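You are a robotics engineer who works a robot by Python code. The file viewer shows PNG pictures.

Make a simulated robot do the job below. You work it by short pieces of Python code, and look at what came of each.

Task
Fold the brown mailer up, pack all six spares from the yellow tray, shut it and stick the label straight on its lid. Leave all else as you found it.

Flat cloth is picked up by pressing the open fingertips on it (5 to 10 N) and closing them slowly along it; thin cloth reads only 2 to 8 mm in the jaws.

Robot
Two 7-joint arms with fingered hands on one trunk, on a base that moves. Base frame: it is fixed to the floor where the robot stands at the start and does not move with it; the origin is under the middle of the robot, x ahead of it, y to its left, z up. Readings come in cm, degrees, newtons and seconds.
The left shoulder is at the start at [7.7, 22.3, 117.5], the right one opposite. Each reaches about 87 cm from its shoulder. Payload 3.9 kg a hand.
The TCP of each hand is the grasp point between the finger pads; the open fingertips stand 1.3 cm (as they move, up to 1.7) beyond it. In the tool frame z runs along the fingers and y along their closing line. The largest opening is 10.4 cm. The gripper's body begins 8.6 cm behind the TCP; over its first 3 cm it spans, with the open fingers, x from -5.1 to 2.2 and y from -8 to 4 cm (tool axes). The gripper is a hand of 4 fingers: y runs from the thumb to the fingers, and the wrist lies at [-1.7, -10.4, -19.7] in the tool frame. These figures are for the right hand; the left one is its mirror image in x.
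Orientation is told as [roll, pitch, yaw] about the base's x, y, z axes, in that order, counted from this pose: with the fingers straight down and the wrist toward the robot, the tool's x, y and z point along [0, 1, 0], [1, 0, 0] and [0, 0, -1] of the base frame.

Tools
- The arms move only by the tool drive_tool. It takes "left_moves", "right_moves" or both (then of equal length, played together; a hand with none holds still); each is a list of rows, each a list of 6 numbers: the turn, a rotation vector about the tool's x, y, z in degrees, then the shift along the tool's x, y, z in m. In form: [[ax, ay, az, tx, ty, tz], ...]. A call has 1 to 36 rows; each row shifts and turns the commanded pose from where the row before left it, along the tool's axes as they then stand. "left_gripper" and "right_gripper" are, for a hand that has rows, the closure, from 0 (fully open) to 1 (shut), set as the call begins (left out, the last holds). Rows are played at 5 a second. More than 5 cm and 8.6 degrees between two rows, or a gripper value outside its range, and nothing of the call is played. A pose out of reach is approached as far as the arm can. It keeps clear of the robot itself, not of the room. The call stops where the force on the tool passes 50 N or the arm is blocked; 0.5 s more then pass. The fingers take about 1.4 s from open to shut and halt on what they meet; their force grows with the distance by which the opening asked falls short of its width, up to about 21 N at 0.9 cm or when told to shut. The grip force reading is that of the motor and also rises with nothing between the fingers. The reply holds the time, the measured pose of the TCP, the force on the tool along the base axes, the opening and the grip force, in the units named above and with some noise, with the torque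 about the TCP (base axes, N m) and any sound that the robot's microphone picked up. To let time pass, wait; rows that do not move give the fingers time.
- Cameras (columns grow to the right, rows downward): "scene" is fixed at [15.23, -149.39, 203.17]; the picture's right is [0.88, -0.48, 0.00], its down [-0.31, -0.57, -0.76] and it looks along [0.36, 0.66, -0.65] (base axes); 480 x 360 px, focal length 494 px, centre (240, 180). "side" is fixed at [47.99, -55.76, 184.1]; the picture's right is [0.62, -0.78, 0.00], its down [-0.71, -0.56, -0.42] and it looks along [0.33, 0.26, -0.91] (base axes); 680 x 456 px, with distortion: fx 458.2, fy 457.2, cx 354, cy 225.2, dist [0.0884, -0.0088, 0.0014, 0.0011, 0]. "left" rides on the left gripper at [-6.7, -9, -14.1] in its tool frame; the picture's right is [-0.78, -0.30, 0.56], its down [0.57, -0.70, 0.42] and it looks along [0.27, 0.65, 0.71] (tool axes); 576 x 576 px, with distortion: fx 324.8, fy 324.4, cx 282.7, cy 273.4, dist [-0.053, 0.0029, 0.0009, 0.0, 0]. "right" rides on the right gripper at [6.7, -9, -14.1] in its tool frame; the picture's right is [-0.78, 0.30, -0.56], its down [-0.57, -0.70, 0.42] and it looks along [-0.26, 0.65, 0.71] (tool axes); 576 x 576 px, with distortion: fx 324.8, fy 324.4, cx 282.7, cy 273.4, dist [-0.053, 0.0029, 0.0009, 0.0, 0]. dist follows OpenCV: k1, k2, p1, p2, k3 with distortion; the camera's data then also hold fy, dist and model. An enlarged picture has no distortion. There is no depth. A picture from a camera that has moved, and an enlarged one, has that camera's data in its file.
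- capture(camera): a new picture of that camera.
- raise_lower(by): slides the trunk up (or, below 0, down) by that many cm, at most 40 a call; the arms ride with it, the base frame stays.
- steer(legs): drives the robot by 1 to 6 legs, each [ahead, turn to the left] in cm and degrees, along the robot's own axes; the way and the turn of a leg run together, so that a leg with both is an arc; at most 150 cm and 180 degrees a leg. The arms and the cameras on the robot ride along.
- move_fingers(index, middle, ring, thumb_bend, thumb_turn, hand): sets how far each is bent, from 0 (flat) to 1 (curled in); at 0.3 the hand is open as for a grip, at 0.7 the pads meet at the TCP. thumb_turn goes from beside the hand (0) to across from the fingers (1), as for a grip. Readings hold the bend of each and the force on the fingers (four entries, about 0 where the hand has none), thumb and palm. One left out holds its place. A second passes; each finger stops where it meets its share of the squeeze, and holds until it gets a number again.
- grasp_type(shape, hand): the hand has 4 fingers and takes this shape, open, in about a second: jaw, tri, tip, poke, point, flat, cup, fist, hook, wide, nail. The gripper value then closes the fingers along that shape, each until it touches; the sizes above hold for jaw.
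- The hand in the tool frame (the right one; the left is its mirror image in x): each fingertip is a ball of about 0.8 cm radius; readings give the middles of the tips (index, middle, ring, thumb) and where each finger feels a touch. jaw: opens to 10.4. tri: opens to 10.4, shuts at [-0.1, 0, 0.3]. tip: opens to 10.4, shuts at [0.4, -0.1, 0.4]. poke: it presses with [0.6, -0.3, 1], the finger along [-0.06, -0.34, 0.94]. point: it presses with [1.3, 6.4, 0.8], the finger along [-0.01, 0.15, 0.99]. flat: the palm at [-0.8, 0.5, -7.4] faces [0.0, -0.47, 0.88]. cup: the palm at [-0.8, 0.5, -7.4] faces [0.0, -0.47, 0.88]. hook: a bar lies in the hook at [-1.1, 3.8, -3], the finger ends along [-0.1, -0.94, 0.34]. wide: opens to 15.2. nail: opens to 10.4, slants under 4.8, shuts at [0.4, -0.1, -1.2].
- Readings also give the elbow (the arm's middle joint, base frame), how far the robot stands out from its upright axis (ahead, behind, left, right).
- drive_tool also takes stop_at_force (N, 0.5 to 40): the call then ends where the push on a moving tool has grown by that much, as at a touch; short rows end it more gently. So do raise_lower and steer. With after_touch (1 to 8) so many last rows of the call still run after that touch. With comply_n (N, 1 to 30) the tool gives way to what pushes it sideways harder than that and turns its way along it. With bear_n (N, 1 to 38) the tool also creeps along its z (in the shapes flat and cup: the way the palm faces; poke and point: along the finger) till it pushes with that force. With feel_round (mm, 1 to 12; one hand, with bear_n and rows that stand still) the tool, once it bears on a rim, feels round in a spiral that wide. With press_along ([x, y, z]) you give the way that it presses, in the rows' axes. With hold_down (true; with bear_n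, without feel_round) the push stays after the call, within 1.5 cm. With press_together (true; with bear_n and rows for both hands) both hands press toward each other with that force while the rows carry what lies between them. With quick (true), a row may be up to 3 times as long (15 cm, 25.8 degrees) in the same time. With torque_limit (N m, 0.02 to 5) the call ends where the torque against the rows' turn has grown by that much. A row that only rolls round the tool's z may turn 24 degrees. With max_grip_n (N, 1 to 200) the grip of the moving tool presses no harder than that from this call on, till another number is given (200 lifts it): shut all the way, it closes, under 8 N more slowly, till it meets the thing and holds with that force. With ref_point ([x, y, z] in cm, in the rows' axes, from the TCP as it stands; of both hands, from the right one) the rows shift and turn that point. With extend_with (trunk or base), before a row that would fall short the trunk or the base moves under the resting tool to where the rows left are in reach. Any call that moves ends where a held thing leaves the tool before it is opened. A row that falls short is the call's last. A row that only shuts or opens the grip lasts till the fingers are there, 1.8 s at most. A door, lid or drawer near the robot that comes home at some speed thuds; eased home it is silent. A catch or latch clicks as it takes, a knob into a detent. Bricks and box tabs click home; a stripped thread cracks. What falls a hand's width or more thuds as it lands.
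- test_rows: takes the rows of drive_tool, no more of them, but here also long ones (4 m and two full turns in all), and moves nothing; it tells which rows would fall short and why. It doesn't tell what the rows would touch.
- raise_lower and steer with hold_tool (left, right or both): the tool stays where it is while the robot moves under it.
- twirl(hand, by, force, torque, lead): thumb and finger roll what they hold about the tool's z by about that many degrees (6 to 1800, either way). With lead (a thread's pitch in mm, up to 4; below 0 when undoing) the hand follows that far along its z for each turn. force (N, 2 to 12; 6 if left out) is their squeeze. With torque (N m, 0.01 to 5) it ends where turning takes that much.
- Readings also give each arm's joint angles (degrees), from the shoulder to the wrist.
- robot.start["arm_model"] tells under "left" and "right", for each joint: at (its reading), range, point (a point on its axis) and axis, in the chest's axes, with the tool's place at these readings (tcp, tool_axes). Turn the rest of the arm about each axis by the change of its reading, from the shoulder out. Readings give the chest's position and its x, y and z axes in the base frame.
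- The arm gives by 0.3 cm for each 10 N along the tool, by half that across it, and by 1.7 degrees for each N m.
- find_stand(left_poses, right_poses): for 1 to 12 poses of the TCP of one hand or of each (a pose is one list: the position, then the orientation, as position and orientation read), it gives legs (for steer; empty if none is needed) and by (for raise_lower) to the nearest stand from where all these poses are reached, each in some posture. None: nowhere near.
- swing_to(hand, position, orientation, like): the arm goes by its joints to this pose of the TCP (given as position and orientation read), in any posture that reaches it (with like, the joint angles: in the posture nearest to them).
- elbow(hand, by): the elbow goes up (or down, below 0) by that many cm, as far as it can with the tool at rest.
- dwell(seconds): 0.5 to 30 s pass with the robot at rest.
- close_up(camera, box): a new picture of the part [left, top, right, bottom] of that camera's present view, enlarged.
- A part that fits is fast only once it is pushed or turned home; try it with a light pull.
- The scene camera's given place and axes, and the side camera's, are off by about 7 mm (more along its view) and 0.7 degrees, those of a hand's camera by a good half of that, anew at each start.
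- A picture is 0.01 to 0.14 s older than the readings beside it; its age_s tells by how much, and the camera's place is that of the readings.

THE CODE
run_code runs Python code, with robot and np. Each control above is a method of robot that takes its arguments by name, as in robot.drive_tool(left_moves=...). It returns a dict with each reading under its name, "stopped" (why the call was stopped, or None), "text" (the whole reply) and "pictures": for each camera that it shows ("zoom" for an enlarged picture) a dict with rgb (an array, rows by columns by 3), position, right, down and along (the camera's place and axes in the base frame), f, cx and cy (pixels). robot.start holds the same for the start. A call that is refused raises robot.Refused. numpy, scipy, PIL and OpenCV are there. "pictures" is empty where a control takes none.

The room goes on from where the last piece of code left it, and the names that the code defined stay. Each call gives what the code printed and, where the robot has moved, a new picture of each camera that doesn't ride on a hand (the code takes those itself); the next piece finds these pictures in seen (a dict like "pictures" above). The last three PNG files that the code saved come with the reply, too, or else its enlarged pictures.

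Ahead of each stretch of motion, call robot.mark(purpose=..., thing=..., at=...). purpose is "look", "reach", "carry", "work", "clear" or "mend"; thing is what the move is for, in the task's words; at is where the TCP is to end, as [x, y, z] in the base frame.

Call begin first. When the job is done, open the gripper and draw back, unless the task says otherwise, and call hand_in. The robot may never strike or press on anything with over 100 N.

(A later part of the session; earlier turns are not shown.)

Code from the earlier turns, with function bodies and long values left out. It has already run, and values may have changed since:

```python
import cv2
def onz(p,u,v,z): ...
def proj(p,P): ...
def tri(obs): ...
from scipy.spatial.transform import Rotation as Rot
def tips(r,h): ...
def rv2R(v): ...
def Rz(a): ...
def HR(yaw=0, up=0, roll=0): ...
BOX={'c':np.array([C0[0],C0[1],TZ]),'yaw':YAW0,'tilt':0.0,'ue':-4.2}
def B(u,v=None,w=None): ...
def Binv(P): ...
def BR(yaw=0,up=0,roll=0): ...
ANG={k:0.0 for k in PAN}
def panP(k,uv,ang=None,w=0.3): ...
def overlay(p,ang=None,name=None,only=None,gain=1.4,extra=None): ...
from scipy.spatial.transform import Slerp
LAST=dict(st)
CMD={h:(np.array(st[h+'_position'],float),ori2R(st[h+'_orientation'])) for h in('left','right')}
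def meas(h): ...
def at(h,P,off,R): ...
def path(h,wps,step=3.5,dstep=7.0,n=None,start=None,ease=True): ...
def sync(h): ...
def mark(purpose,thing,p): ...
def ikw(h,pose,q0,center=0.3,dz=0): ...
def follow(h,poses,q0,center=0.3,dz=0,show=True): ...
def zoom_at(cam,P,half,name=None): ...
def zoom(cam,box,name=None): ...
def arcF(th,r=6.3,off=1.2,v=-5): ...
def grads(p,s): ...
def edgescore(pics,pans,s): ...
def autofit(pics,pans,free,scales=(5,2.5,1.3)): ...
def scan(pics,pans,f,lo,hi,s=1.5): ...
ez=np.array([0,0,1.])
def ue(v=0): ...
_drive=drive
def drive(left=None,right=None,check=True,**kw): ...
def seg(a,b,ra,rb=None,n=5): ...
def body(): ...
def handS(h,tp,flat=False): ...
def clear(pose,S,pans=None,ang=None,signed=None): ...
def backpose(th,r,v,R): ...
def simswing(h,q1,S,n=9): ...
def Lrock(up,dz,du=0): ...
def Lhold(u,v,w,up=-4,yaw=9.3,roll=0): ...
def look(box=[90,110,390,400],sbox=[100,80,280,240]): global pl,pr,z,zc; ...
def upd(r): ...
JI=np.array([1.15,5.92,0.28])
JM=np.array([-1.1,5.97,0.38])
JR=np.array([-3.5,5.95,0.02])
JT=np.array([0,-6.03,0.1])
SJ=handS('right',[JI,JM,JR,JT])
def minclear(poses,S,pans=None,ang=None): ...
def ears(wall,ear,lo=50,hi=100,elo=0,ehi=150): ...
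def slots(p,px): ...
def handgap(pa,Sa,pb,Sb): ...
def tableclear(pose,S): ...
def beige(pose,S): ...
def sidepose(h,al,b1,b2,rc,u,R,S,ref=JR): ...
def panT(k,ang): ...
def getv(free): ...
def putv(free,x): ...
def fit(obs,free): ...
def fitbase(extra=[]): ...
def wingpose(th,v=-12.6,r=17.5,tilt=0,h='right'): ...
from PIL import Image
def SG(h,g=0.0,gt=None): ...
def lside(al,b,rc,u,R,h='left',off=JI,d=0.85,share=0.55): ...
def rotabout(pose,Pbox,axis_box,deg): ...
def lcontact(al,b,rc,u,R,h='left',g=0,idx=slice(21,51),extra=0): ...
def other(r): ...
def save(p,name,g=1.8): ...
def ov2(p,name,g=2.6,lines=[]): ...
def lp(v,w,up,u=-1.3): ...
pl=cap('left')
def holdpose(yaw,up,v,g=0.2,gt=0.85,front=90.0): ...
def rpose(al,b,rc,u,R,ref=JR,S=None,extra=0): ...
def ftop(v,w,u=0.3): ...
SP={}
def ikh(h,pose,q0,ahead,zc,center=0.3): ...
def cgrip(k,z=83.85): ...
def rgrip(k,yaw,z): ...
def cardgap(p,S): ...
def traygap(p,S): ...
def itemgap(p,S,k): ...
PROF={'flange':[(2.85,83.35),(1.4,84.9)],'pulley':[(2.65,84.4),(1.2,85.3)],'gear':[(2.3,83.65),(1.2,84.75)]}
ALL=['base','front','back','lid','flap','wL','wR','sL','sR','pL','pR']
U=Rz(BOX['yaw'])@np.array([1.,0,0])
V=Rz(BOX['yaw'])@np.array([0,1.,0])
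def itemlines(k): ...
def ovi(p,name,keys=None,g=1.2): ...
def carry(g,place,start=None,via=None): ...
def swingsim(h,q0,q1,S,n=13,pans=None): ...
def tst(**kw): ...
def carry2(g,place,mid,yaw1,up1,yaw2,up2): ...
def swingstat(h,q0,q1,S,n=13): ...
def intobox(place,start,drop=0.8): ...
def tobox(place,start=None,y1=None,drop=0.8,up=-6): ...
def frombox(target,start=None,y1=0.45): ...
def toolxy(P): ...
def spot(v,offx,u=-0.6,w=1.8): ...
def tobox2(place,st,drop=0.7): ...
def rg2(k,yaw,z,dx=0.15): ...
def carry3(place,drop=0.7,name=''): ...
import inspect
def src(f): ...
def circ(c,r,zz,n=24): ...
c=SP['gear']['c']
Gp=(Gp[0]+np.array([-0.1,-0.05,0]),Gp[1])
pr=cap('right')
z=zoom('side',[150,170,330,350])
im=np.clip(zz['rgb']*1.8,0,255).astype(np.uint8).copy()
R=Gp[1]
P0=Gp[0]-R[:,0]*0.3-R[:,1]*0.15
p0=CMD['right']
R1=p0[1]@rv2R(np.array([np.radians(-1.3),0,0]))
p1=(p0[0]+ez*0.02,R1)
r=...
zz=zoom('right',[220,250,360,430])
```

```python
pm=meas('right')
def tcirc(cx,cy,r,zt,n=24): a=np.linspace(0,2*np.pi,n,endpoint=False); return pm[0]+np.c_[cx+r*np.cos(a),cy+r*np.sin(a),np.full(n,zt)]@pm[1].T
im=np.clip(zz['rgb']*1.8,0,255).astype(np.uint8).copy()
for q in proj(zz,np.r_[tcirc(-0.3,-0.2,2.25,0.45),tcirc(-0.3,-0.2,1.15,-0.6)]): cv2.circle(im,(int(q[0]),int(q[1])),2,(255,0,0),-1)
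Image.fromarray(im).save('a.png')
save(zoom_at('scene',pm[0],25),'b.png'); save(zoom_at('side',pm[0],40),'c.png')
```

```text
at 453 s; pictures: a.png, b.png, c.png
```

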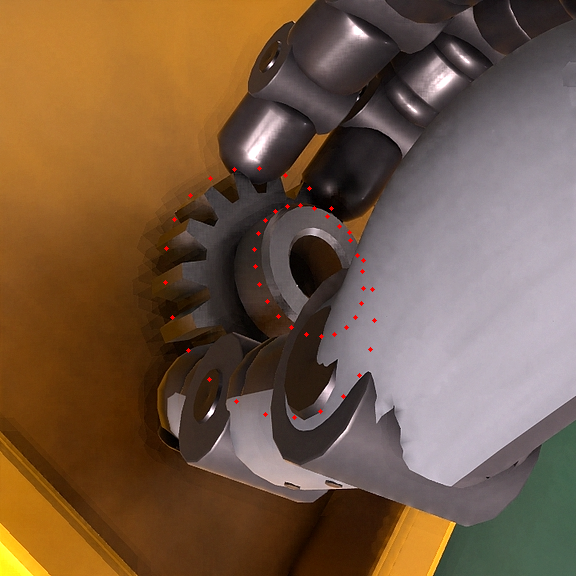

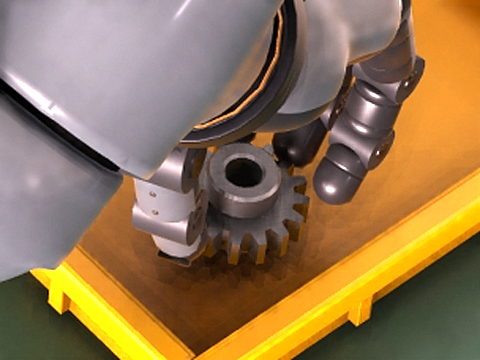

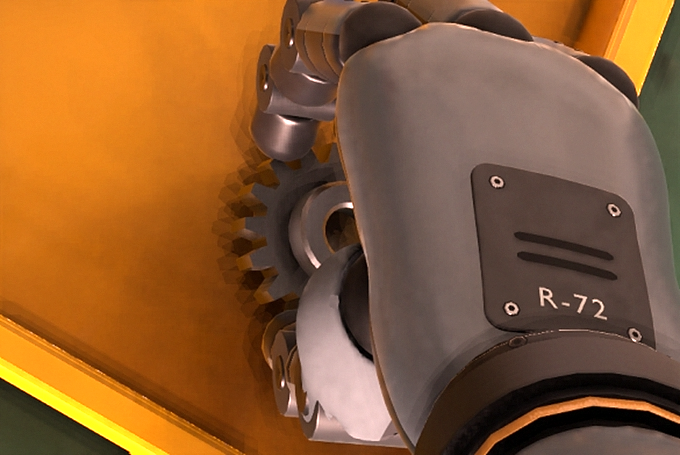

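```python
S=SG('right',0.62)
place=(B(-0.55,-6.4,3.85),BR(0,0))
print(clear(place,SG('right',0.44),['iR','pR','front','back']))
r=carry3(place,name='gear')
look([150,170,330,350],[110,70,290,230])
save(z,'a.png'); save(pr,'c.png')
```

```text
{'iR': (1.02, 45), 'pR': (1.19, 44), 'front': (2.82, 55), 'back': (3.13, 35)}
19 every row is in reach 1.1
t 456.4 stopped stopped in row 12 (right hand): the held thing left the tool; the commanded pose is now the measured one ['heard: thud']
  right pos [ 69.06 -42.05  94.91] box [  3.69 -34.79  12.91] ori [0.2, -0.5, 13.1] err [0. 0. 0.] 0.0 F [-0.5, 0.6, 0.4] open 0.92 ff [0.0, 0.1, 0.1, 0.0, 0.0, 0.1] q [63.0, 94.0, -114.0, 124.0, -4.0, -29.0, 104.0]
None ['heard: thud', 'stopped in row 12 (right hand): the held thing left the tool; the commanded pose is now the measured one']
at 457 s; pictures: scene, side, a.png, c.png
```

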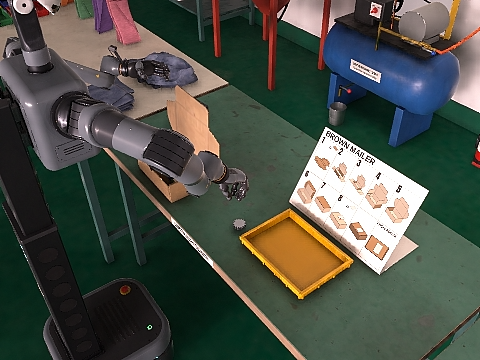

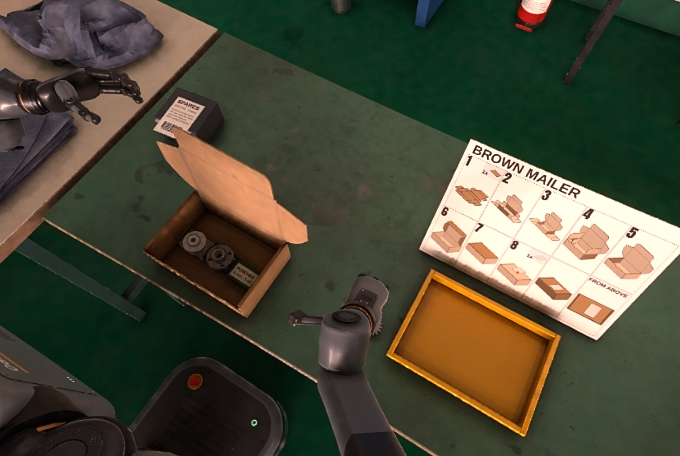

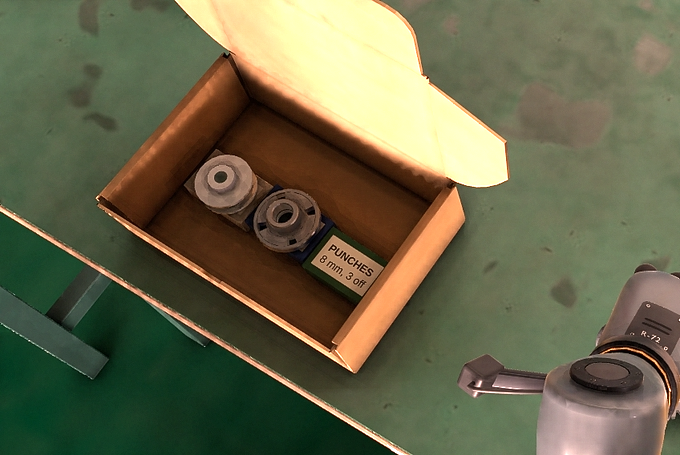

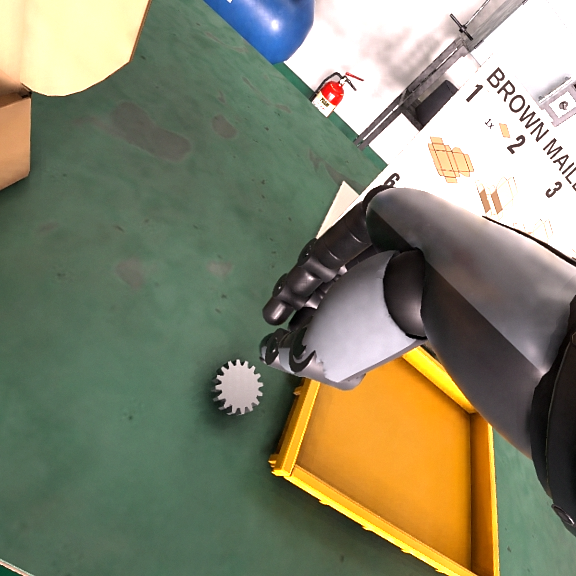

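```python
zz=zoom('right',[195,345,280,430]); save(zz,'a.png',1.2)
g0=onz(pr,(238,386),84.0); print(g0)
zs=zoom_at('scene',np.ravel(g0),20); save(zs,'b.png',1.5); zd=zoom_at('side',np.ravel(g0),40); save(zd,'c.png',1.5)
```

```text
Traceback (most recent call last):
  File "code195", line 2, in <module>
    g0=onz(pr,(238,386),84.0); print(g0)
TypeError: onz() missing 1 required positional argument: 'z'
at 457 s; pictures: a.png
```

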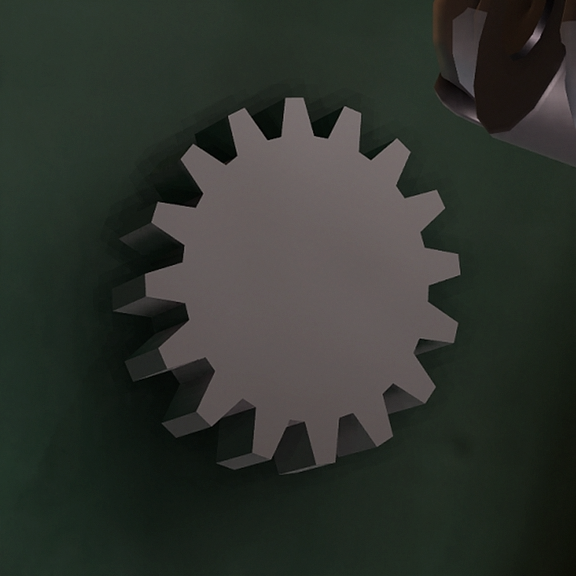

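```python
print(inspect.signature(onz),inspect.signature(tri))
g0=onz(zz,303,280,84.0); print(g0)
zs=zoom_at('scene',np.ravel(g0),20); save(zs,'b.png',1.5); zd=zoom_at('side',np.ravel(g0),40); save(zd,'c.png',1.5)
```

```text
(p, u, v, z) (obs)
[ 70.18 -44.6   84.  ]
at 457 s; pictures: b.png, c.png
```

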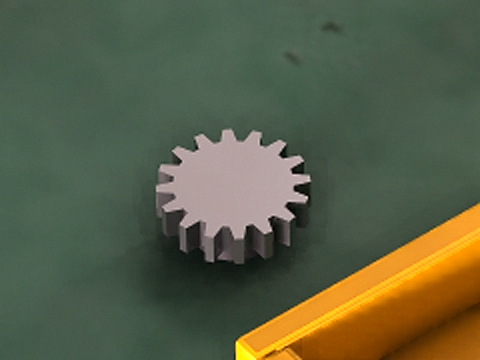

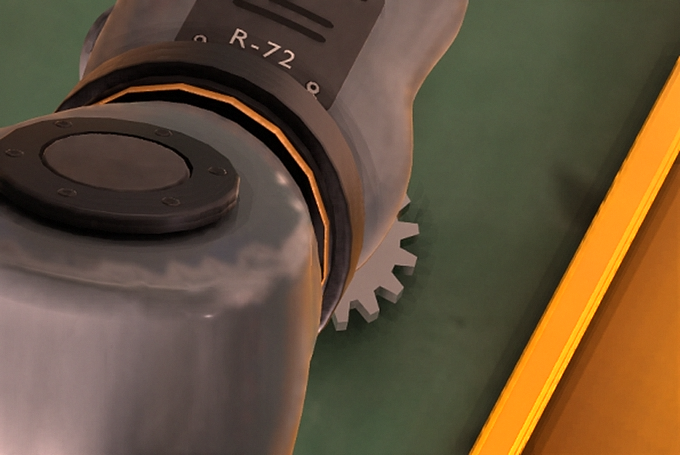

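```python
g1=tri([(zz,303,280),(zs,234,182)]); print(g1)
SP['gear']['c']=np.array([70.18,-44.6,84.0]); PROF['gear']=[(2.3,84.0)]
S=SG('right',0.40)
for yaw in(-10,0,7.2,13):
    p=rg2('gear',yaw,83.5,dx=0.6); print(yaw,traygap(p,S),itemgap(p,S,'gear'))
Gp=rg2('gear',7.2,83.5,dx=0.6); sync('right'); st=CMD['right']
RP=path('right',[(Gp[0]+ez*7.5,Gp[1]),(Gp[0]+ez*2.6,Gp[1])],step=2.0,dstep=4)
print(len(RP),tst(right=RP),min(traygap(p,S) for p in RP))
mark('mend','gear',Gp)
r=drive(right=RP,rg=0.40); print(r.get('right_touch'),other(r))
zz=zoom('right',[190,230,370,430]); im=np.clip(zz['rgb']*1.5,0,255).astype(np.uint8).copy(); c=SP['gear']['c']
for q in proj(zz,circ(c,2.25,84.0)): cv2.circle(im,(int(q[0]),int(q[1])),2,(255,0,0),-1)
Image.fromarray(im).save('a.png'); print(toolxy(c))
```

```text
(array([ 70.03, -44.54,  84.18]), [0.06, 0.06])
-10 0.1 0.7
0 0.7 0.7
7.2 1.2 0.7
13 1.6 0.7
6 every row is in reach 1.4
t 458.2 stopped None []
  right pos [ 70.24 -43.99  86.27] box [  4.61 -36.87   4.27] ori [0.0, 0.1, 7.6] err [0.04 0.   0.17] 0.4 F [-0.4, -0.3, -0.2] open 6.36 ff [0.1, 0.0, 0.1, 0.0, 0.0, 0.0] q [51.0, 82.0, -110.0, 108.0, -13.0, -29.0, 119.0]
None []
[-0.6  -0.14  2.27]
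at 458 s; pictures: scene, side, a.png
```

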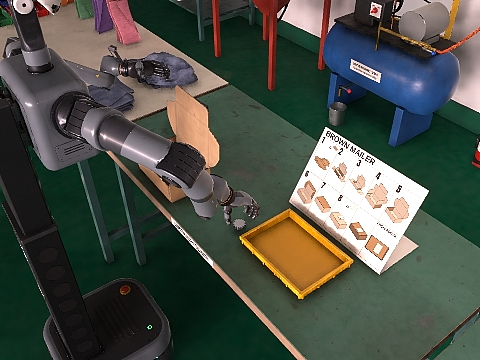

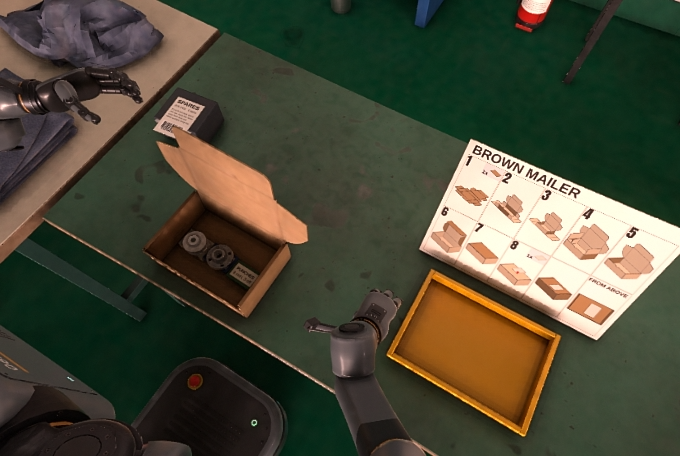

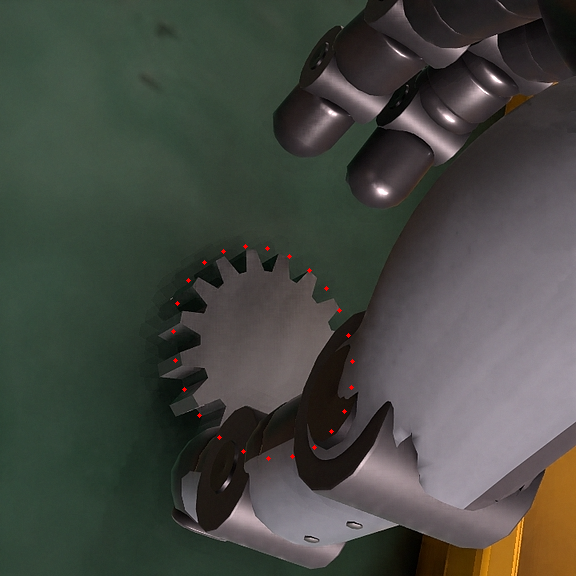

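```python
R=Gp[1]; P0=Gp[0]-R[:,1]*0.15; p1=(np.r_[P0[:2],83.5],R)
r=drive(right=[(np.r_[P0[:2],zz_],R) for zz_ in(85.3,84.3,83.7,83.5)]); print(r.get('right_touch'),other(r))
if not any(r.get('right_touch') or []):
    r=drive(right=[p1]*8,rg=1.0,max_grip_n=18); print(r.get('right_touch'),r['right_fingertips'],other(r))
    if not r['stopped']:
        r=drive(right=[(p1[0]+ez*d,R) for d in(0.4,1.0,1.6)]); print(r.get('right_touch'),r['right_fingertips'],other(r))
zz=zoom('right',[190,230,370,430]); save(zz,'a.png'); pm=meas('right'); save(zoom_at('scene',pm[0],22),'b.png')
```

```text
t 459.5 stopped None []
  right pos [ 70.13 -44.    83.65] box [  4.5  -36.86   1.65] ori [-0.1, 0.1, 7.6] err [0.07 0.01 0.15] 0.4 F [0.4, 0.2, 0.3] open 6.36 ff [0.0, 0.1, 0.1, 0.0, 0.0, 0.0] q [49.0, 78.0, -109.0, 103.0, -17.0, -29.0, 123.0]
None []
t 462.2 stopped None []
  right pos [ 70.13 -43.97  83.66] box [  4.51 -36.83   1.66] ori [0.0, 0.1, 7.6] err [0.07 0.04 0.16] 0.4 F [-1.4, 0.8, -0.9] open 2.88 ff [5.7, 5.0, 3.1, 0.0, 12.0, 0.0] q [49.0, 78.0, -109.0, 103.0, -17.0, -29.0, 123.0]
[[0.35, 1.22, 0.39], [-1.23, 1.89, 0.37], [-2.71, 1.24, -0.04], [-0.21, -2.24, 0.31]] [[0.76, 1.61, 0.43], [-1.15, 2.37, 0.39], [-3.04, 1.73, 0.03], [-0.09, -2.77, 0.35]] []
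t 463.3 stopped None []
  right pos [ 70.04 -43.87  85.21] box [  4.43 -36.72   3.21] ori [0.0, 0.1, 7.6] err [-0.02  0.14  0.11] 0.4 F [0.0, 1.0, -1.2] open 2.82 ff [7.2, 5.8, 4.1, 0.1, 15.3, 0.0] q [51.0, 80.0, -110.0, 106.0, -15.0, -30.0, 121.0]
[[0.42, 1.25, 0.39], [-1.13, 1.86, 0.38], [-2.64, 1.34, 0.07], [-0.21, -2.28, 0.33]] [[0.76, 1.61, 0.43], [-1.18, 2.51, 0.35], [-3.04, 1.73, 0.03], [-0.02, -2.78, 0.29]] []
at 463 s; pictures: scene, side, a.png, b.png
```

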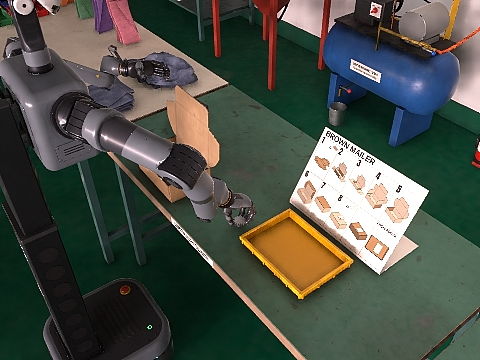

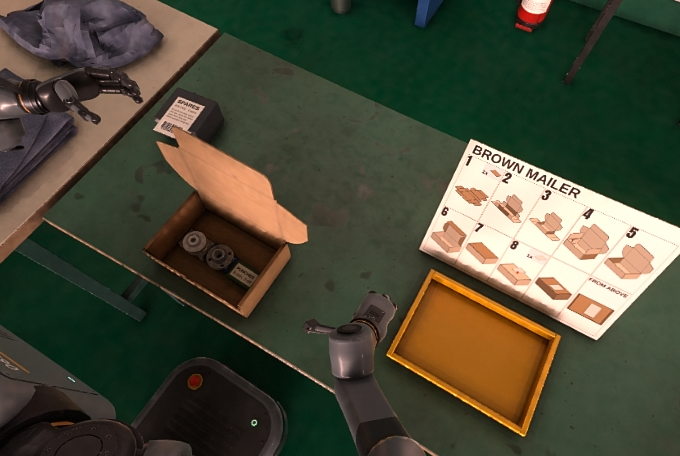

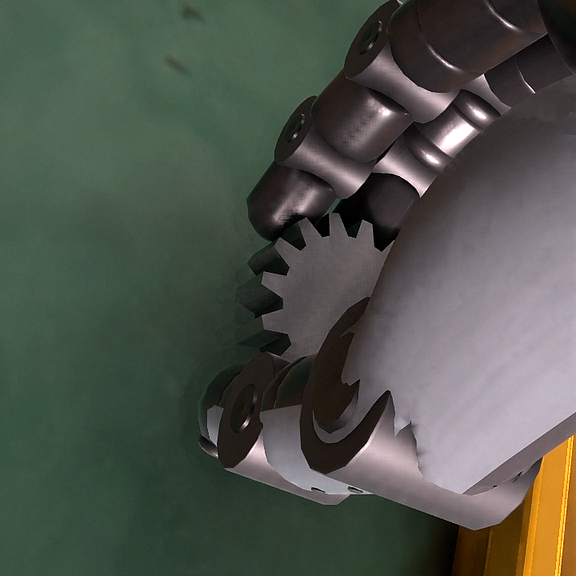

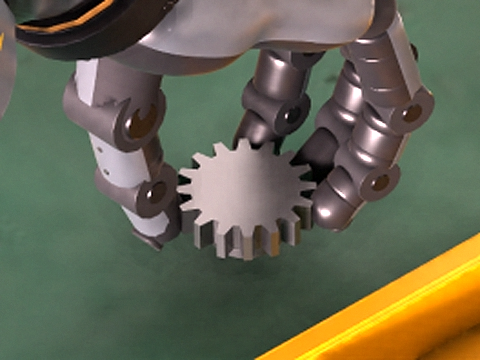

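```python
S=SG('right',0.65)
place=(B(-0.45,-6.2,4.2),BR(0,0))
r=carry3(place,name='gear')
look([150,170,330,350],[110,70,290,230])
save(z,'a.png'); save(pr,'c.png')
```

```text
12 every row is in reach 1.35
t 466.2 stopped None []
  right pos [ 61.38 -14.24  86.64] box [-0.44 -6.24  4.64] ori [0.1, 0.0, 7.5] err [ 0.01 -0.04 -0.26] 0.3 F [-0.6, 0.3, -1.7] open 2.83 ff [7.3, 6.4, 5.6, 0.1, 16.8, 0.0] q [61.0, 38.0, -112.0, 113.0, 8.0, -73.0, 121.0]
[[0.32, 1.25, 0.39], [-1.1, 1.96, 0.33], [-2.74, 1.3, -0.04], [-0.2, -2.2, 0.37]] []
t 467.4 stopped stopped in row 3 (right hand): the force on the tool changed by as much as was asked; the commanded pose now lies on the row's line, as far along as the tool got []
  right pos [ 61.37 -14.21  85.99] box [-0.45 -6.21  3.99] ori [0.1, 0.0, 7.5] err [0. 0. 0.] 0.0 F [0.1, 0.9, -1.3] open 2.83 ff [7.0, 7.3, 5.8, 0.1, 17.3, 0.1] q [60.0, 37.0, -112.0, 112.0, 8.0, -73.0, 121.0]
[[0.37, 1.22, 0.41], [-1.19, 1.91, 0.38], [-2.74, 1.34, -0.05], [-0.27, -2.2, 0.34]] ["stopped in row 3 (right hand): the force on the tool changed by as much as was asked; the commanded pose now lies on the row's line, as far along as the tool got"]
at 467 s; pictures: scene, side, a.png, c.png
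```

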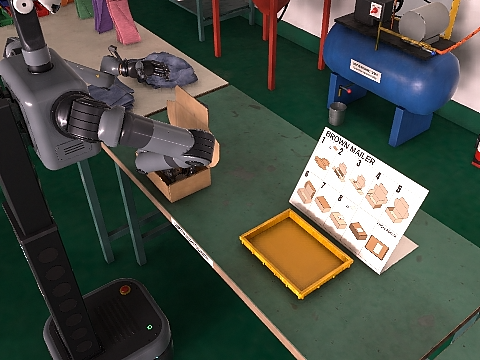

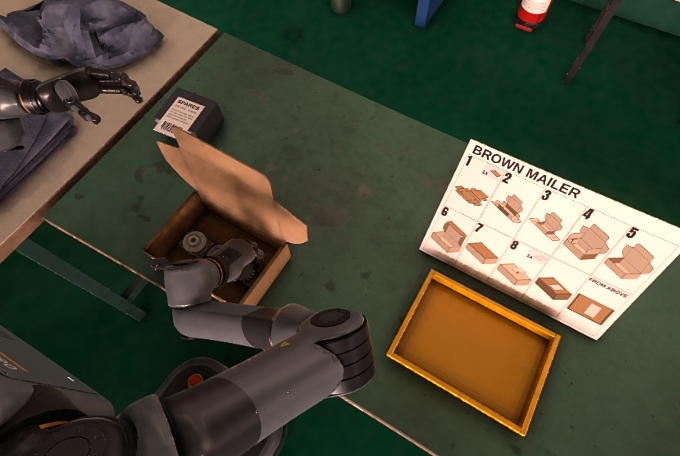

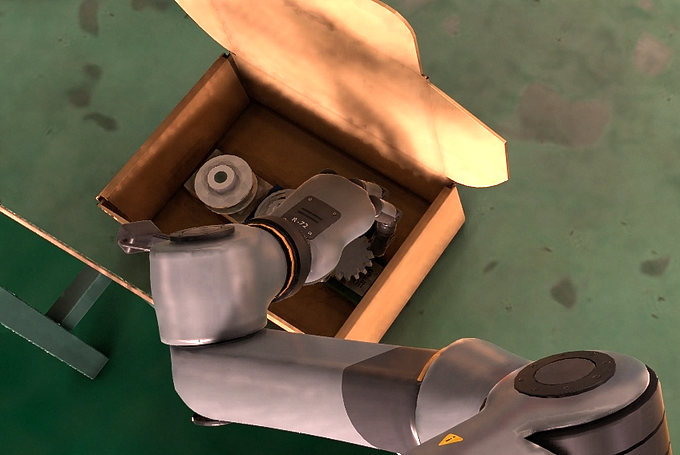

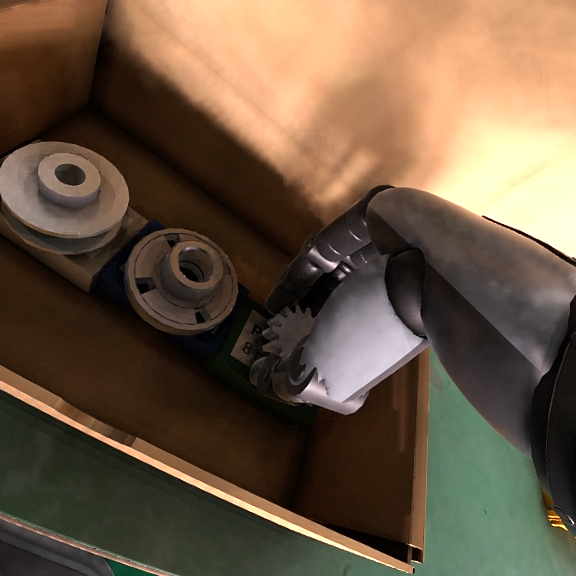

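```python
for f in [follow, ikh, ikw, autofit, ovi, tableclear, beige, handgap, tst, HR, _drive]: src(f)
print(SJ.round(1)); print(JI,JM,JR,JT)
print(LAST['right'] if 'right' in LAST else list(LAST)[:40])
ov=overlay(pl,name='a.png',only=ALL); zl=zoom('side',[120,100,340,340]); overlay(zl,name='b.png',only=ALL); overlay(zoom('scene',[120,70,260,220]),name='c.png',only=ALL)
```

```text
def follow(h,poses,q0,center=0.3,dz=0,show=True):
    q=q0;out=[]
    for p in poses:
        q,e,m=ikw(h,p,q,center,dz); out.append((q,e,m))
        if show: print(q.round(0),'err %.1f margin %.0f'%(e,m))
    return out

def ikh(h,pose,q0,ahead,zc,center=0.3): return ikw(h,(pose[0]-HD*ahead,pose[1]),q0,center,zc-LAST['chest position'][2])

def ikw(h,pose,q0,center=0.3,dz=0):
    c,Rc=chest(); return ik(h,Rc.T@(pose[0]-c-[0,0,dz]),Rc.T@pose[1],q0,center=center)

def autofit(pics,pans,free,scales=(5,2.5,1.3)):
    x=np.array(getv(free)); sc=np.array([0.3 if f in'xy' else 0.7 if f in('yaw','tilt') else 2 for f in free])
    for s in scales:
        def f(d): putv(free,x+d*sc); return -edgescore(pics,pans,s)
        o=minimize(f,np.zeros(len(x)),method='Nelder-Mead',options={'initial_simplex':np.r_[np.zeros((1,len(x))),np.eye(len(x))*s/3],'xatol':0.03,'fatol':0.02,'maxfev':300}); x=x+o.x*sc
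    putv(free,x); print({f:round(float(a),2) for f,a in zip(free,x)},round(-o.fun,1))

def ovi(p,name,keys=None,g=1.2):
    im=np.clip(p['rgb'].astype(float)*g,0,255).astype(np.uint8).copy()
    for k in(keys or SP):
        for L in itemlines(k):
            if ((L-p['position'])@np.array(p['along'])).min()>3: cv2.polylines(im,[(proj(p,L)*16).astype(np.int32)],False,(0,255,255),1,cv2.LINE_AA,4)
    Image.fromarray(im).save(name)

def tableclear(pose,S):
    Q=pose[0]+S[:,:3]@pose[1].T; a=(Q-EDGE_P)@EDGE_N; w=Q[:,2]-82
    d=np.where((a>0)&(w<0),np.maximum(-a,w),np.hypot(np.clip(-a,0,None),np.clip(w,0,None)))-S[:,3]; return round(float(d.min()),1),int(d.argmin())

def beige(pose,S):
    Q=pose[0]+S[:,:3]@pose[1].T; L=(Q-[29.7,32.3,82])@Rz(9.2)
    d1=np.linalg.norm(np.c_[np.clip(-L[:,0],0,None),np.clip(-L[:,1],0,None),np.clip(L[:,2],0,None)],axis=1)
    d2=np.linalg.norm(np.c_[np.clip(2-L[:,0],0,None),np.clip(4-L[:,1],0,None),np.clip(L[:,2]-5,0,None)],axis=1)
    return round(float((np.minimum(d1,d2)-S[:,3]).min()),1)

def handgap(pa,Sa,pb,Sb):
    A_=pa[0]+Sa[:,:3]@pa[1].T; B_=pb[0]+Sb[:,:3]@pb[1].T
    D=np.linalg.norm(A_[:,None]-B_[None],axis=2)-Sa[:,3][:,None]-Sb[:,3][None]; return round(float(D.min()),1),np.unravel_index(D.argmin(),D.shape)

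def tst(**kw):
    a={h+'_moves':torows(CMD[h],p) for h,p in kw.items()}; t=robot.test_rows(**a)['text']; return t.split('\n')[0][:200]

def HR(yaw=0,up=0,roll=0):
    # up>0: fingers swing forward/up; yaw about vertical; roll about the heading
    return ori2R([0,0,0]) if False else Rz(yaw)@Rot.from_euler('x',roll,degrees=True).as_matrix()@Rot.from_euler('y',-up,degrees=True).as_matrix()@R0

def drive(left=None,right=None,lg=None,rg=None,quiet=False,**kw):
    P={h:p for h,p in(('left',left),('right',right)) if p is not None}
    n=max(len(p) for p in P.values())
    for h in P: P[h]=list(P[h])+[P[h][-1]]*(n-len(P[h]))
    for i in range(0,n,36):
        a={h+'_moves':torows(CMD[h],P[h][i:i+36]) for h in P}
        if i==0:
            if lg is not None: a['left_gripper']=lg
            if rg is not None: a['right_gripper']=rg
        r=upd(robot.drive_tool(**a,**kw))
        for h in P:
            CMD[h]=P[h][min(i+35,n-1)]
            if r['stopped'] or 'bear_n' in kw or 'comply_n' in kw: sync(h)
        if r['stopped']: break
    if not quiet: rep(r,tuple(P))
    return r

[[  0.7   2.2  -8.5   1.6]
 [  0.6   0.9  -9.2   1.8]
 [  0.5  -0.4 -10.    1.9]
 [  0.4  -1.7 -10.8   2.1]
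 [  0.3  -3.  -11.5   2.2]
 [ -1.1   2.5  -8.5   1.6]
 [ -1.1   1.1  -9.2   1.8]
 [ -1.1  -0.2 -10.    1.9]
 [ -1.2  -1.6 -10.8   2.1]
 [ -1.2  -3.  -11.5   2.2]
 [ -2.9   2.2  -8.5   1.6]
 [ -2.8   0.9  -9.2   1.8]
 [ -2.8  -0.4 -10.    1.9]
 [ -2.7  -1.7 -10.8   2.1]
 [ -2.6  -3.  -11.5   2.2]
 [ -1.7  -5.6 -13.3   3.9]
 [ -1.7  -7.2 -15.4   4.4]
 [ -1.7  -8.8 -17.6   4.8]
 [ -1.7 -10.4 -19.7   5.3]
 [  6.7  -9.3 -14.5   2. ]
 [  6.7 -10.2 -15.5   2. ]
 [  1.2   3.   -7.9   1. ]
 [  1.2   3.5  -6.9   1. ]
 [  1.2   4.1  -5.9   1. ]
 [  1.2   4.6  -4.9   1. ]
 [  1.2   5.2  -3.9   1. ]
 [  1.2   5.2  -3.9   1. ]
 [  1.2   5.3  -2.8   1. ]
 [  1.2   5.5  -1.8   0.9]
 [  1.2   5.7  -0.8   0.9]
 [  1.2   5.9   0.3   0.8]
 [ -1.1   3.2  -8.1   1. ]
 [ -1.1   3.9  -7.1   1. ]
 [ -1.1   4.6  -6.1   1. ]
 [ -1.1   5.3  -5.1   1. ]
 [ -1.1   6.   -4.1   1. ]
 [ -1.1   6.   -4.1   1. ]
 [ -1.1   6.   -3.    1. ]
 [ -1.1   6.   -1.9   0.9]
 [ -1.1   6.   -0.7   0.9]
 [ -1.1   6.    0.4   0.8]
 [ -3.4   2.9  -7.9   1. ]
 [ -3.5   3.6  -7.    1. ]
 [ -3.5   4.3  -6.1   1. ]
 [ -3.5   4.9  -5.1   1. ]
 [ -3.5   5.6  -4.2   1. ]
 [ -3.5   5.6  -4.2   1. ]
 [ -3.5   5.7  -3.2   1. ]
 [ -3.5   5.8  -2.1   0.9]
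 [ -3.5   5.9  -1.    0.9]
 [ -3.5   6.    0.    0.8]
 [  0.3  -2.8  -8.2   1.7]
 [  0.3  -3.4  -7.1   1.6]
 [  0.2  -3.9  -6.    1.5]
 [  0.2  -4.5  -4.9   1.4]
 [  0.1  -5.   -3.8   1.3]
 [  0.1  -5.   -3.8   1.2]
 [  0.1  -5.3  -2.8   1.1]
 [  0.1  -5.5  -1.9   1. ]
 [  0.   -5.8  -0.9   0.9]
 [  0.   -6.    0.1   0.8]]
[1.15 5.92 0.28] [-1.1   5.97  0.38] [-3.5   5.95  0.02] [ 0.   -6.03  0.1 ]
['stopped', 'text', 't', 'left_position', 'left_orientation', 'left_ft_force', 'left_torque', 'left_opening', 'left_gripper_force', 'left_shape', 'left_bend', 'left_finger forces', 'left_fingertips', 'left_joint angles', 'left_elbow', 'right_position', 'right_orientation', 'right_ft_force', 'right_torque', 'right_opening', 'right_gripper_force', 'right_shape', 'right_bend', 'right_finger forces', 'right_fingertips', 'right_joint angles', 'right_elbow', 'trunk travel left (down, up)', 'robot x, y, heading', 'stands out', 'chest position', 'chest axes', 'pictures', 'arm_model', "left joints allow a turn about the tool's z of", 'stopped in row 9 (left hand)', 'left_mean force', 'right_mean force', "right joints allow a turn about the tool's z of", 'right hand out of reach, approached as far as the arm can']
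at 467 s; pictures: a.png, b.png, c.png
```

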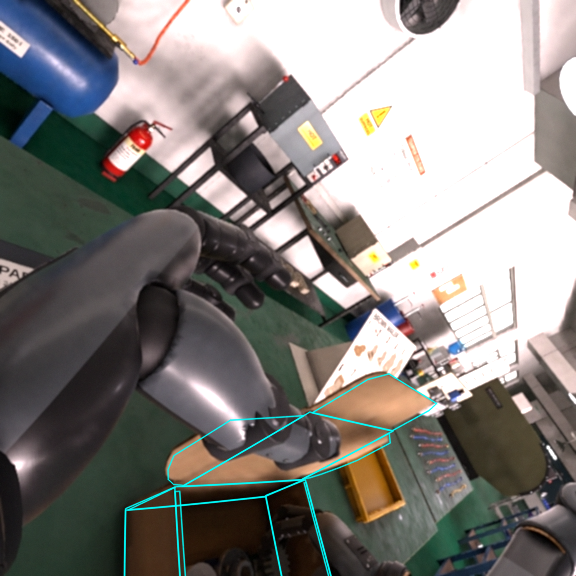

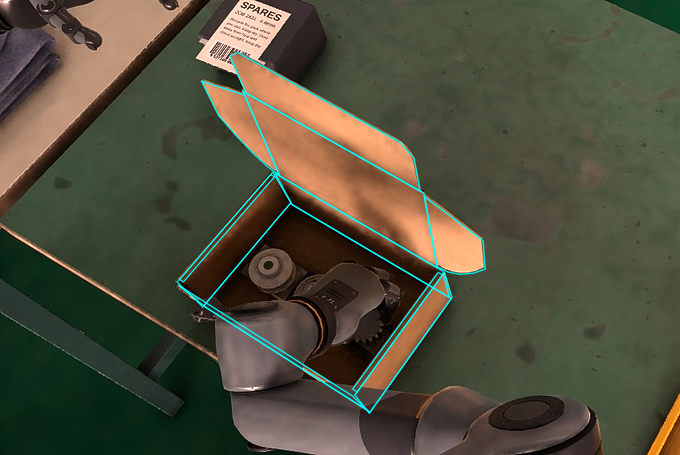

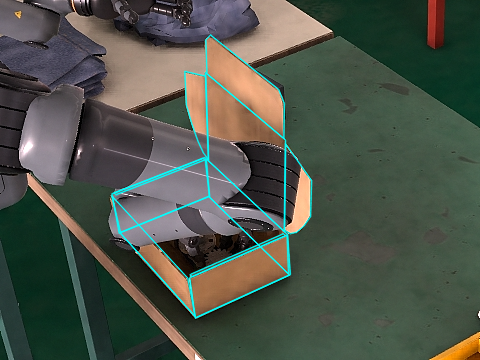

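```python
def AA(base=None,**kw): a=dict(base or ANG); a.update(kw); return a
def sideR(h,phi=0,tilt=0,psi=0):
    # box-frame rotation: z inward, y ahead; tilt: z down; psi>0: z turns ahead; phi: roll about v with the closing lid
    s=1 if h=='right' else -1
    y=np.array([1.,0,0]); z_=np.array([0,s*1.,0]); R=np.c_[np.cross(y,z_),y,z_]
    R=rv2R(np.array([0,-1,0])*np.radians(phi))@rv2R(np.array([-s,0,0])*np.radians(tilt))@rv2R(np.array([0,0,-s])*np.radians(psi))@R
    return Rz(BOX['yaw'])@R
def tipoff(k,g): return SG('right',g)[{'i':30,'m':40,'r':50,'t':60}[k],:3]
def lidphi(a): return a['back']+a['lid']-90
def flappose(h,fl,a=None,L=5.6,v=8.0,k='r',g=0.3,phi=0,tilt=20,psi=0,off=0.8):
    a=AA(a,flap=fl); s=-1 if h=='right' else 1
    return at(h,panP('flap',[32.65+L,s*v],a,w=-off)[0],tipoff(k,g),sideR(h,phi,tilt,psi))
def wpose(h,al,a=None,d=5.0,s_=11.0,g=0.5,tilt=20,psi=0,lag=0,off=0.8):
    k='wR' if h=='right' else 'wL'; a=AA(a,**{k:al}); s=-1 if h=='right' else 1
    return at(h,panP(k,[16.25+s_,s*(11.65+d)],a,w=-off)[0],tipoff('t',g),sideR(h,lidphi(a)-lag,tilt,psi))
print(sideR('right',0,20,0).round(2),sideR('right',0,0,20).round(2))
qR=np.array(LAST['right_joint angles']); qL=np.array(LAST['left_joint angles']); print(qR,qL,LAST['chest position'])
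print([ (j['range']) for j in robot.start['arm_model']['right']['joints']] if 'joints' in robot.start['arm_model']['right'] else robot.start['arm_model']['right'].keys())
for psi in(0,20):
  print('psi',psi)
  FP=[flappose('right',f,psi=psi,phi=f*0.2) for f in(0,30,60,90,108)]
  for f,p in zip((0,30,60,90,108),FP): print(f,Binv(p[0]).round(1),clear(p,SG('right',0.3),['flap','lid','wR'],AA(flap=f)))
  WP=[wpose('right',al,psi=psi) for al in(0,30,60,90,120)]+[wpose('right',140,g=0.64,psi=psi)]
  for al,p in zip((0,30,60,90,120,140),WP): print(al,Binv(p[0]).round(1),clear(p,SG('right',0.5 if al<130 else 0.64),['flap','lid','wR','pR'],AA(flap=62,wR=al)))
  LP=[wpose('right',140,AA(lid=l),g=0.64,psi=psi) for l in(10,25,40,50)]
  for l,p in zip((10,25,40,50),LP): print(l,Binv(p[0]).round(1),clear(p,SG('right',0.64),['flap','lid','wR','pR'],AA(flap=62,wR=140,lid=l)),tableclear(p,SG('right',0.64)))
  st=CMD['right']; seq=path('right',[(B(-1,-7,12),st[1]),(B(-2,-14,24),Slerp([0,1],Rot.from_matrix([st[1],FP[0][1]]))(0.7).as_matrix()),FP[0]],step=6,dstep=15)
  o=follow('right',seq+FP+WP+LP,qR,show=False)
  for q,e,m in o[len(seq)-3:]: print(q.round(0),'%.1f %.0f'%(e,m))
```

```text
[[-0.04  0.99 -0.12]
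 [ 0.34  0.13  0.93]
 [ 0.94  0.   -0.34]] [[ 0.    0.98  0.22]
 [ 0.   -0.22  0.98]
 [ 1.    0.    0.  ]]
[  59.8   37.3 -111.7  112.1    7.8  -72.9  121.2] [ -1.   77.6 -33.7  95.5  13.5  47.2 138.8] [19.74, -18.12, 133.8]
dict_keys(['at', 'range', 'point', 'axis', 'slides', 'tcp', 'tool_axes'])
psi 0
0 [ 6.9 -7.  33.3] {'flap': (-0.15, 40), 'lid': (4.68, 50), 'wR': (6.16, 49)}
30 [ 3.6 -7.  32.8] {'flap': (-0.05, 50), 'lid': (4.76, 50), 'wR': (6.16, 48)}
60 [ 0.8 -7.  30.8] {'flap': (-0.05, 50), 'lid': (4.82, 50), 'wR': (5.9, 48)}
90 [-0.9 -7.  27.8] {'flap': (-0.05, 50), 'lid': (4.85, 50), 'wR': (5.4, 47)}
108 [-1.2 -7.  25.7] {'flap': (-0.05, 50), 'lid': (4.82, 50), 'wR': (4.96, 47)}
0 [ 13.9 -17.1  19. ] {'flap': (6.83, 60), 'lid': (4.09, 60), 'wR': (-0.42, 58), 'pR': (10.59, 60)}
30 [ 11.3 -17.   19.2] {'flap': (6.85, 60), 'lid': (4.17, 60), 'wR': (-0.05, 60), 'pR': (9.99, 50)}
60 [  9.1 -15.5  19.3] {'flap': (5.58, 30), 'lid': (3.24, 30), 'wR': (-0.05, 60), 'pR': (8.35, 50)}
90 [  7.9 -13.2  19.4] {'flap': (4.12, 29), 'lid': (0.82, 30), 'wR': (-0.05, 60), 'pR': (7.26, 50)}
120 [  8.  -10.5  19.4] {'flap': (3.34, 27), 'lid': (0.78, 30), 'wR': (-0.05, 60), 'pR': (7.21, 50)}
140 [ 8.1 -9.  19.4] {'flap': (2.75, 24), 'lid': (0.16, 30), 'wR': (-0.05, 60), 'pR': (7.39, 50)}
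10 [ 5.6 -9.  19. ] {'flap': (2.75, 24), 'lid': (0.16, 30), 'wR': (-0.05, 60), 'pR': (7.29, 50)} (15.6, 50)
25 [ 2.9 -9.  17.9] {'flap': (2.75, 24), 'lid': (0.16, 30), 'wR': (-0.05, 60), 'pR': (7.03, 50)} (13.2, 18)
40 [ 0.6 -9.  16.1] {'flap': (2.75, 24), 'lid': (0.16, 30), 'wR': (-0.05, 60), 'pR': (5.09, 55)} (8.4, 18)
50 [-0.7 -9.  14.6] {'flap': (2.75, 24), 'lid': (0.16, 30), 'wR': (-0.05, 60), 'pR': (2.97, 55)} (4.9, 18)
[ 13.  79. -50. 132. -18.  -7. 149.] 0.0 12
[ 20.  74. -53. 128. -14.  -8. 149.] 0.0 16
[ 24.  70. -54. 126. -11.  -8. 148.] 0.0 18
[ 24.  70. -54. 126. -11.  -8. 148.] 0.0 18
[ 10.  66. -46. 128. -25.  -7. 148.] 0.0 16
[ -3.  58. -39. 127. -41.  -1. 148.] 0.0 17
[-16.  43. -32. 122. -53.  10. 141.] 0.0 22
[-20.  34. -29. 118. -54.  17. 132.] 0.0 26
[ 17.  57. -49.  90. -19.  20. 147.] 0.0 25
[ 12.  59. -47.  96. -19.  18. 146.] 0.0 26
[  9.  59. -46. 101. -20.  15. 146.] 0.0 26
[  8.  58. -47. 104. -22.  11. 146.] 0.0 26
[ 11.  56. -50. 104. -23.   8. 147.] 0.0 25
[ 12.  55. -52. 104. -23.   6. 147.] 0.0 25
[ -3.  43. -39. 104. -31.  12. 131.] 0.0 40
[-14.  29. -30. 100. -36.  26. 111.] 0.0 44
[-19.  18. -25.  93. -36.  42.  91.] 0.0 41
[-19.  14. -23.  86. -35.  53.  78.] 0.0 37
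psi 20
0 [ 7.1 -5.6 32.7] {'flap': (-0.72, 47), 'lid': (4.68, 50), 'wR': (6.04, 48)}
30 [ 3.9 -5.6 32.3] {'flap': (-0.36, 48), 'lid': (4.76, 50), 'wR': (6.22, 49)}
60 [ 1.1 -5.6 30.4] {'flap': (-0.05, 50), 'lid': (4.82, 50), 'wR': (6.15, 49)}
90 [-0.5 -5.6 27.3] {'flap': (-0.05, 50), 'lid': (4.85, 50), 'wR': (5.91, 49)}
108 [-0.8 -5.6 25.3] {'flap': (-0.05, 50), 'lid': (4.82, 50), 'wR': (5.7, 49)}
0 [ 13.6 -18.2  19.4] {'flap': (6.83, 60), 'lid': (4.09, 60), 'wR': (-1.11, 58), 'pR': (10.59, 60)}
30 [ 11.  -18.   19.6] {'flap': (6.85, 60), 'lid': (4.17, 60), 'wR': (-0.13, 58), 'pR': (10.49, 60)}
60 [  8.7 -16.6  19.8] {'flap': (6.39, 30), 'lid': (4.23, 60), 'wR': (-0.05, 60), 'pR': (9.87, 50)}
90 [  7.5 -14.3  19.9] {'flap': (4.32, 30), 'lid': (2.2, 30), 'wR': (-0.05, 60), 'pR': (8.49, 50)}
120 [  7.7 -11.6  19.8] {'flap': (3.04, 29), 'lid': (0.41, 30), 'wR': (-0.05, 60), 'pR': (7.87, 50)}
140 [ 7.8 -9.8 19.8] {'flap': (2.28, 27), 'lid': (-0.39, 28), 'wR': (-0.18, 28), 'pR': (7.64, 50)}
10 [ 5.2 -9.8 19.3] {'flap': (2.28, 27), 'lid': (-0.39, 28), 'wR': (-0.18, 28), 'pR': (7.53, 50)} (15.0, 18)
25 [ 2.5 -9.8 18.1] {'flap': (2.28, 27), 'lid': (-0.39, 28), 'wR': (-0.18, 28), 'pR': (6.7, 15)} (9.6, 18)
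40 [ 0.1 -9.8 16.2] {'flap': (2.28, 27), 'lid': (-0.39, 28), 'wR': (-0.18, 28), 'pR': (4.12, 55)} (4.0, 18)
50 [-1.1 -9.8 14.6] {'flap': (2.28, 27), 'lid': (-0.39, 28), 'wR': (-0.18, 28), 'pR': (1.85, 55)} (0.2, 18)
[  0.  65. -47. 135. -35. -29. 148.] 0.0 9
[  7.  57. -49. 132. -33. -31. 148.] 0.0 12
[ 10.  53. -50. 129. -32. -32. 148.] 0.0 15
[ 10.  53. -50. 129. -32. -32. 148.] 0.0 15
[ -2.  47. -46. 129. -47. -26. 148.] 0.0 15
[-21.  29. -35. 125. -69.  -7. 147.] 0.0 19
[-38.   1. -26. 118. -69.  21. 122.] 0.0 24
[-37.   1. -28. 114. -54.  24. 104.] 0.0 24
[ -2.  44. -31.  99. -36.   3. 147.] 0.0 25
[ -7.  44. -30. 104. -38.   2. 147.] 0.0 25
[-11.  44. -30. 108. -39.   0. 146.] 0.0 26
[-11.  42. -33. 110. -41.  -3. 145.] 0.0 27
[ -9.  40. -36. 110. -42.  -7. 145.] 0.0 27
[ -7.  39. -39. 110. -42.  -9. 145.] 0.0 27
[-24.  11. -21. 104. -60.  16. 129.] 0.0 34
[-28.   1. -19.  98. -42.  34.  96.] 0.0 24
[-26.   1. -20.  87. -29.  53.  75.] 0.0 24
[-21.   1. -20.  77. -25.  66.  65.] 0.0 24
at 467 s; pictures: none, as the robot has not moved
```

```python
def lidpose(h,a=None,s_=10.5,v=12.5,w=0.15,tilt=20,psi=0,lag=0):
    a=AA(a); s=-1 if h=='right' else 1
    return (B(panP('lid',[16.25+s_,s*v],a,w=w)[0]),sideR(h,lidphi(a)-lag,tilt,psi))
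def shift(p,du=0,dv=0,dw=0): return (p[0]+U*du+V*dv+ez*dw,p[1])
def mixR(a,b,t): return Slerp([0,1],Rot.from_matrix([a,b]))(t).as_matrix()
print(U,V,Rz(BOX['yaw'])[:,0])
U=Rz(BOX['yaw'])[:,0]; V=Rz(BOX['yaw'])[:,1]
LH=lidpose('left'); print(clear(LH,SG('left',1.0),['wL','lid','flap','pL']))
sl=CMD['left']; st=CMD['right']
F0=flappose('right',0,psi=-8,off=2.0)
wr=[(B(-0.5,-6.2,8),st[1]),(B(-0.7,-7.0,13),mixR(st[1],F0[1],0.1)),(B(-1,-13,23),mixR(st[1],F0[1],0.6)),(shift(F0,-3,-7.5,-1)[0],mixR(st[1],F0[1],0.93)),shift(F0,0,-5.5,0),F0]
RP=path('right',wr,step=4.2,dstep=8)
LP=path('left',[(shift(LH,0,10,5)[0],mixR(sl[1],LH[1],0.7)),shift(LH,0,5,1.5),LH],n=len(RP))
print(len(RP),tst(left=LP,right=RP))
print(minclear(RP,SG('right',0.3),ALL+['iR']))
print(minclear(LP,SG('left',0.25),ALL)[-8:], min(beige(p,SG('left',0.25)) for p in LP))
o=follow('right',RP,qR,show=False); print([int(m) for q,e,m in o]); o=follow('left',LP,qL,show=False); print([int(m) for q,e,m in o],o[-1][0].round(0))
```

```text
[0.99 0.13 0.  ] [-0.13  0.99  0.  ] [0.99 0.13 0.  ]
{'wL': (-0.23, 30), 'lid': (-0.16, 30), 'flap': (4.33, 29), 'pL': (6.63, 50)}
13 every row is in reach
[('iR', 1.31, 48, 4.8), ('iR', 1.79, 50, 8.9), ('lid', 3.61, 35, 12.2), ('lid', 3.83, 35, 14.2), ('wR', 4.0, 35, 15.7), ('wR', 4.12, 35, 17.2), ('wR', 4.4, 35, 19.0), ('wR', 4.43, 48, 21.7), ('flap', 3.59, 30, 25.0), ('flap', 2.56, 30, 27.8), ('flap', 1.97, 40, 29.1), ('flap', 1.21, 40, 29.1), ('flap', 0.98, 40, 29.1)]
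[('wL', 4.34, 40, 18.2), ('wL', 3.75, 30, 17.3), ('wL', 3.48, 30, 16.5), ('wL', 3.43, 28, 15.8), ('wL', 3.08, 54, 15.2), ('wL', 2.41, 53, 14.8), ('wL', 1.61, 1, 14.4), ('wL', 0.8, 1, 14.2)] 17.9
[27, 20, 13, 8, 6, 8, 8, 9, 13, 18, 24, 24, 23]
[33, 34, 35, 35, 36, 36, 37, 37, 37, 38, 38, 38, 39] [  8.  67. -48.  98.  -3.  23. 133.]
at 467 s; pictures: scene, side
```

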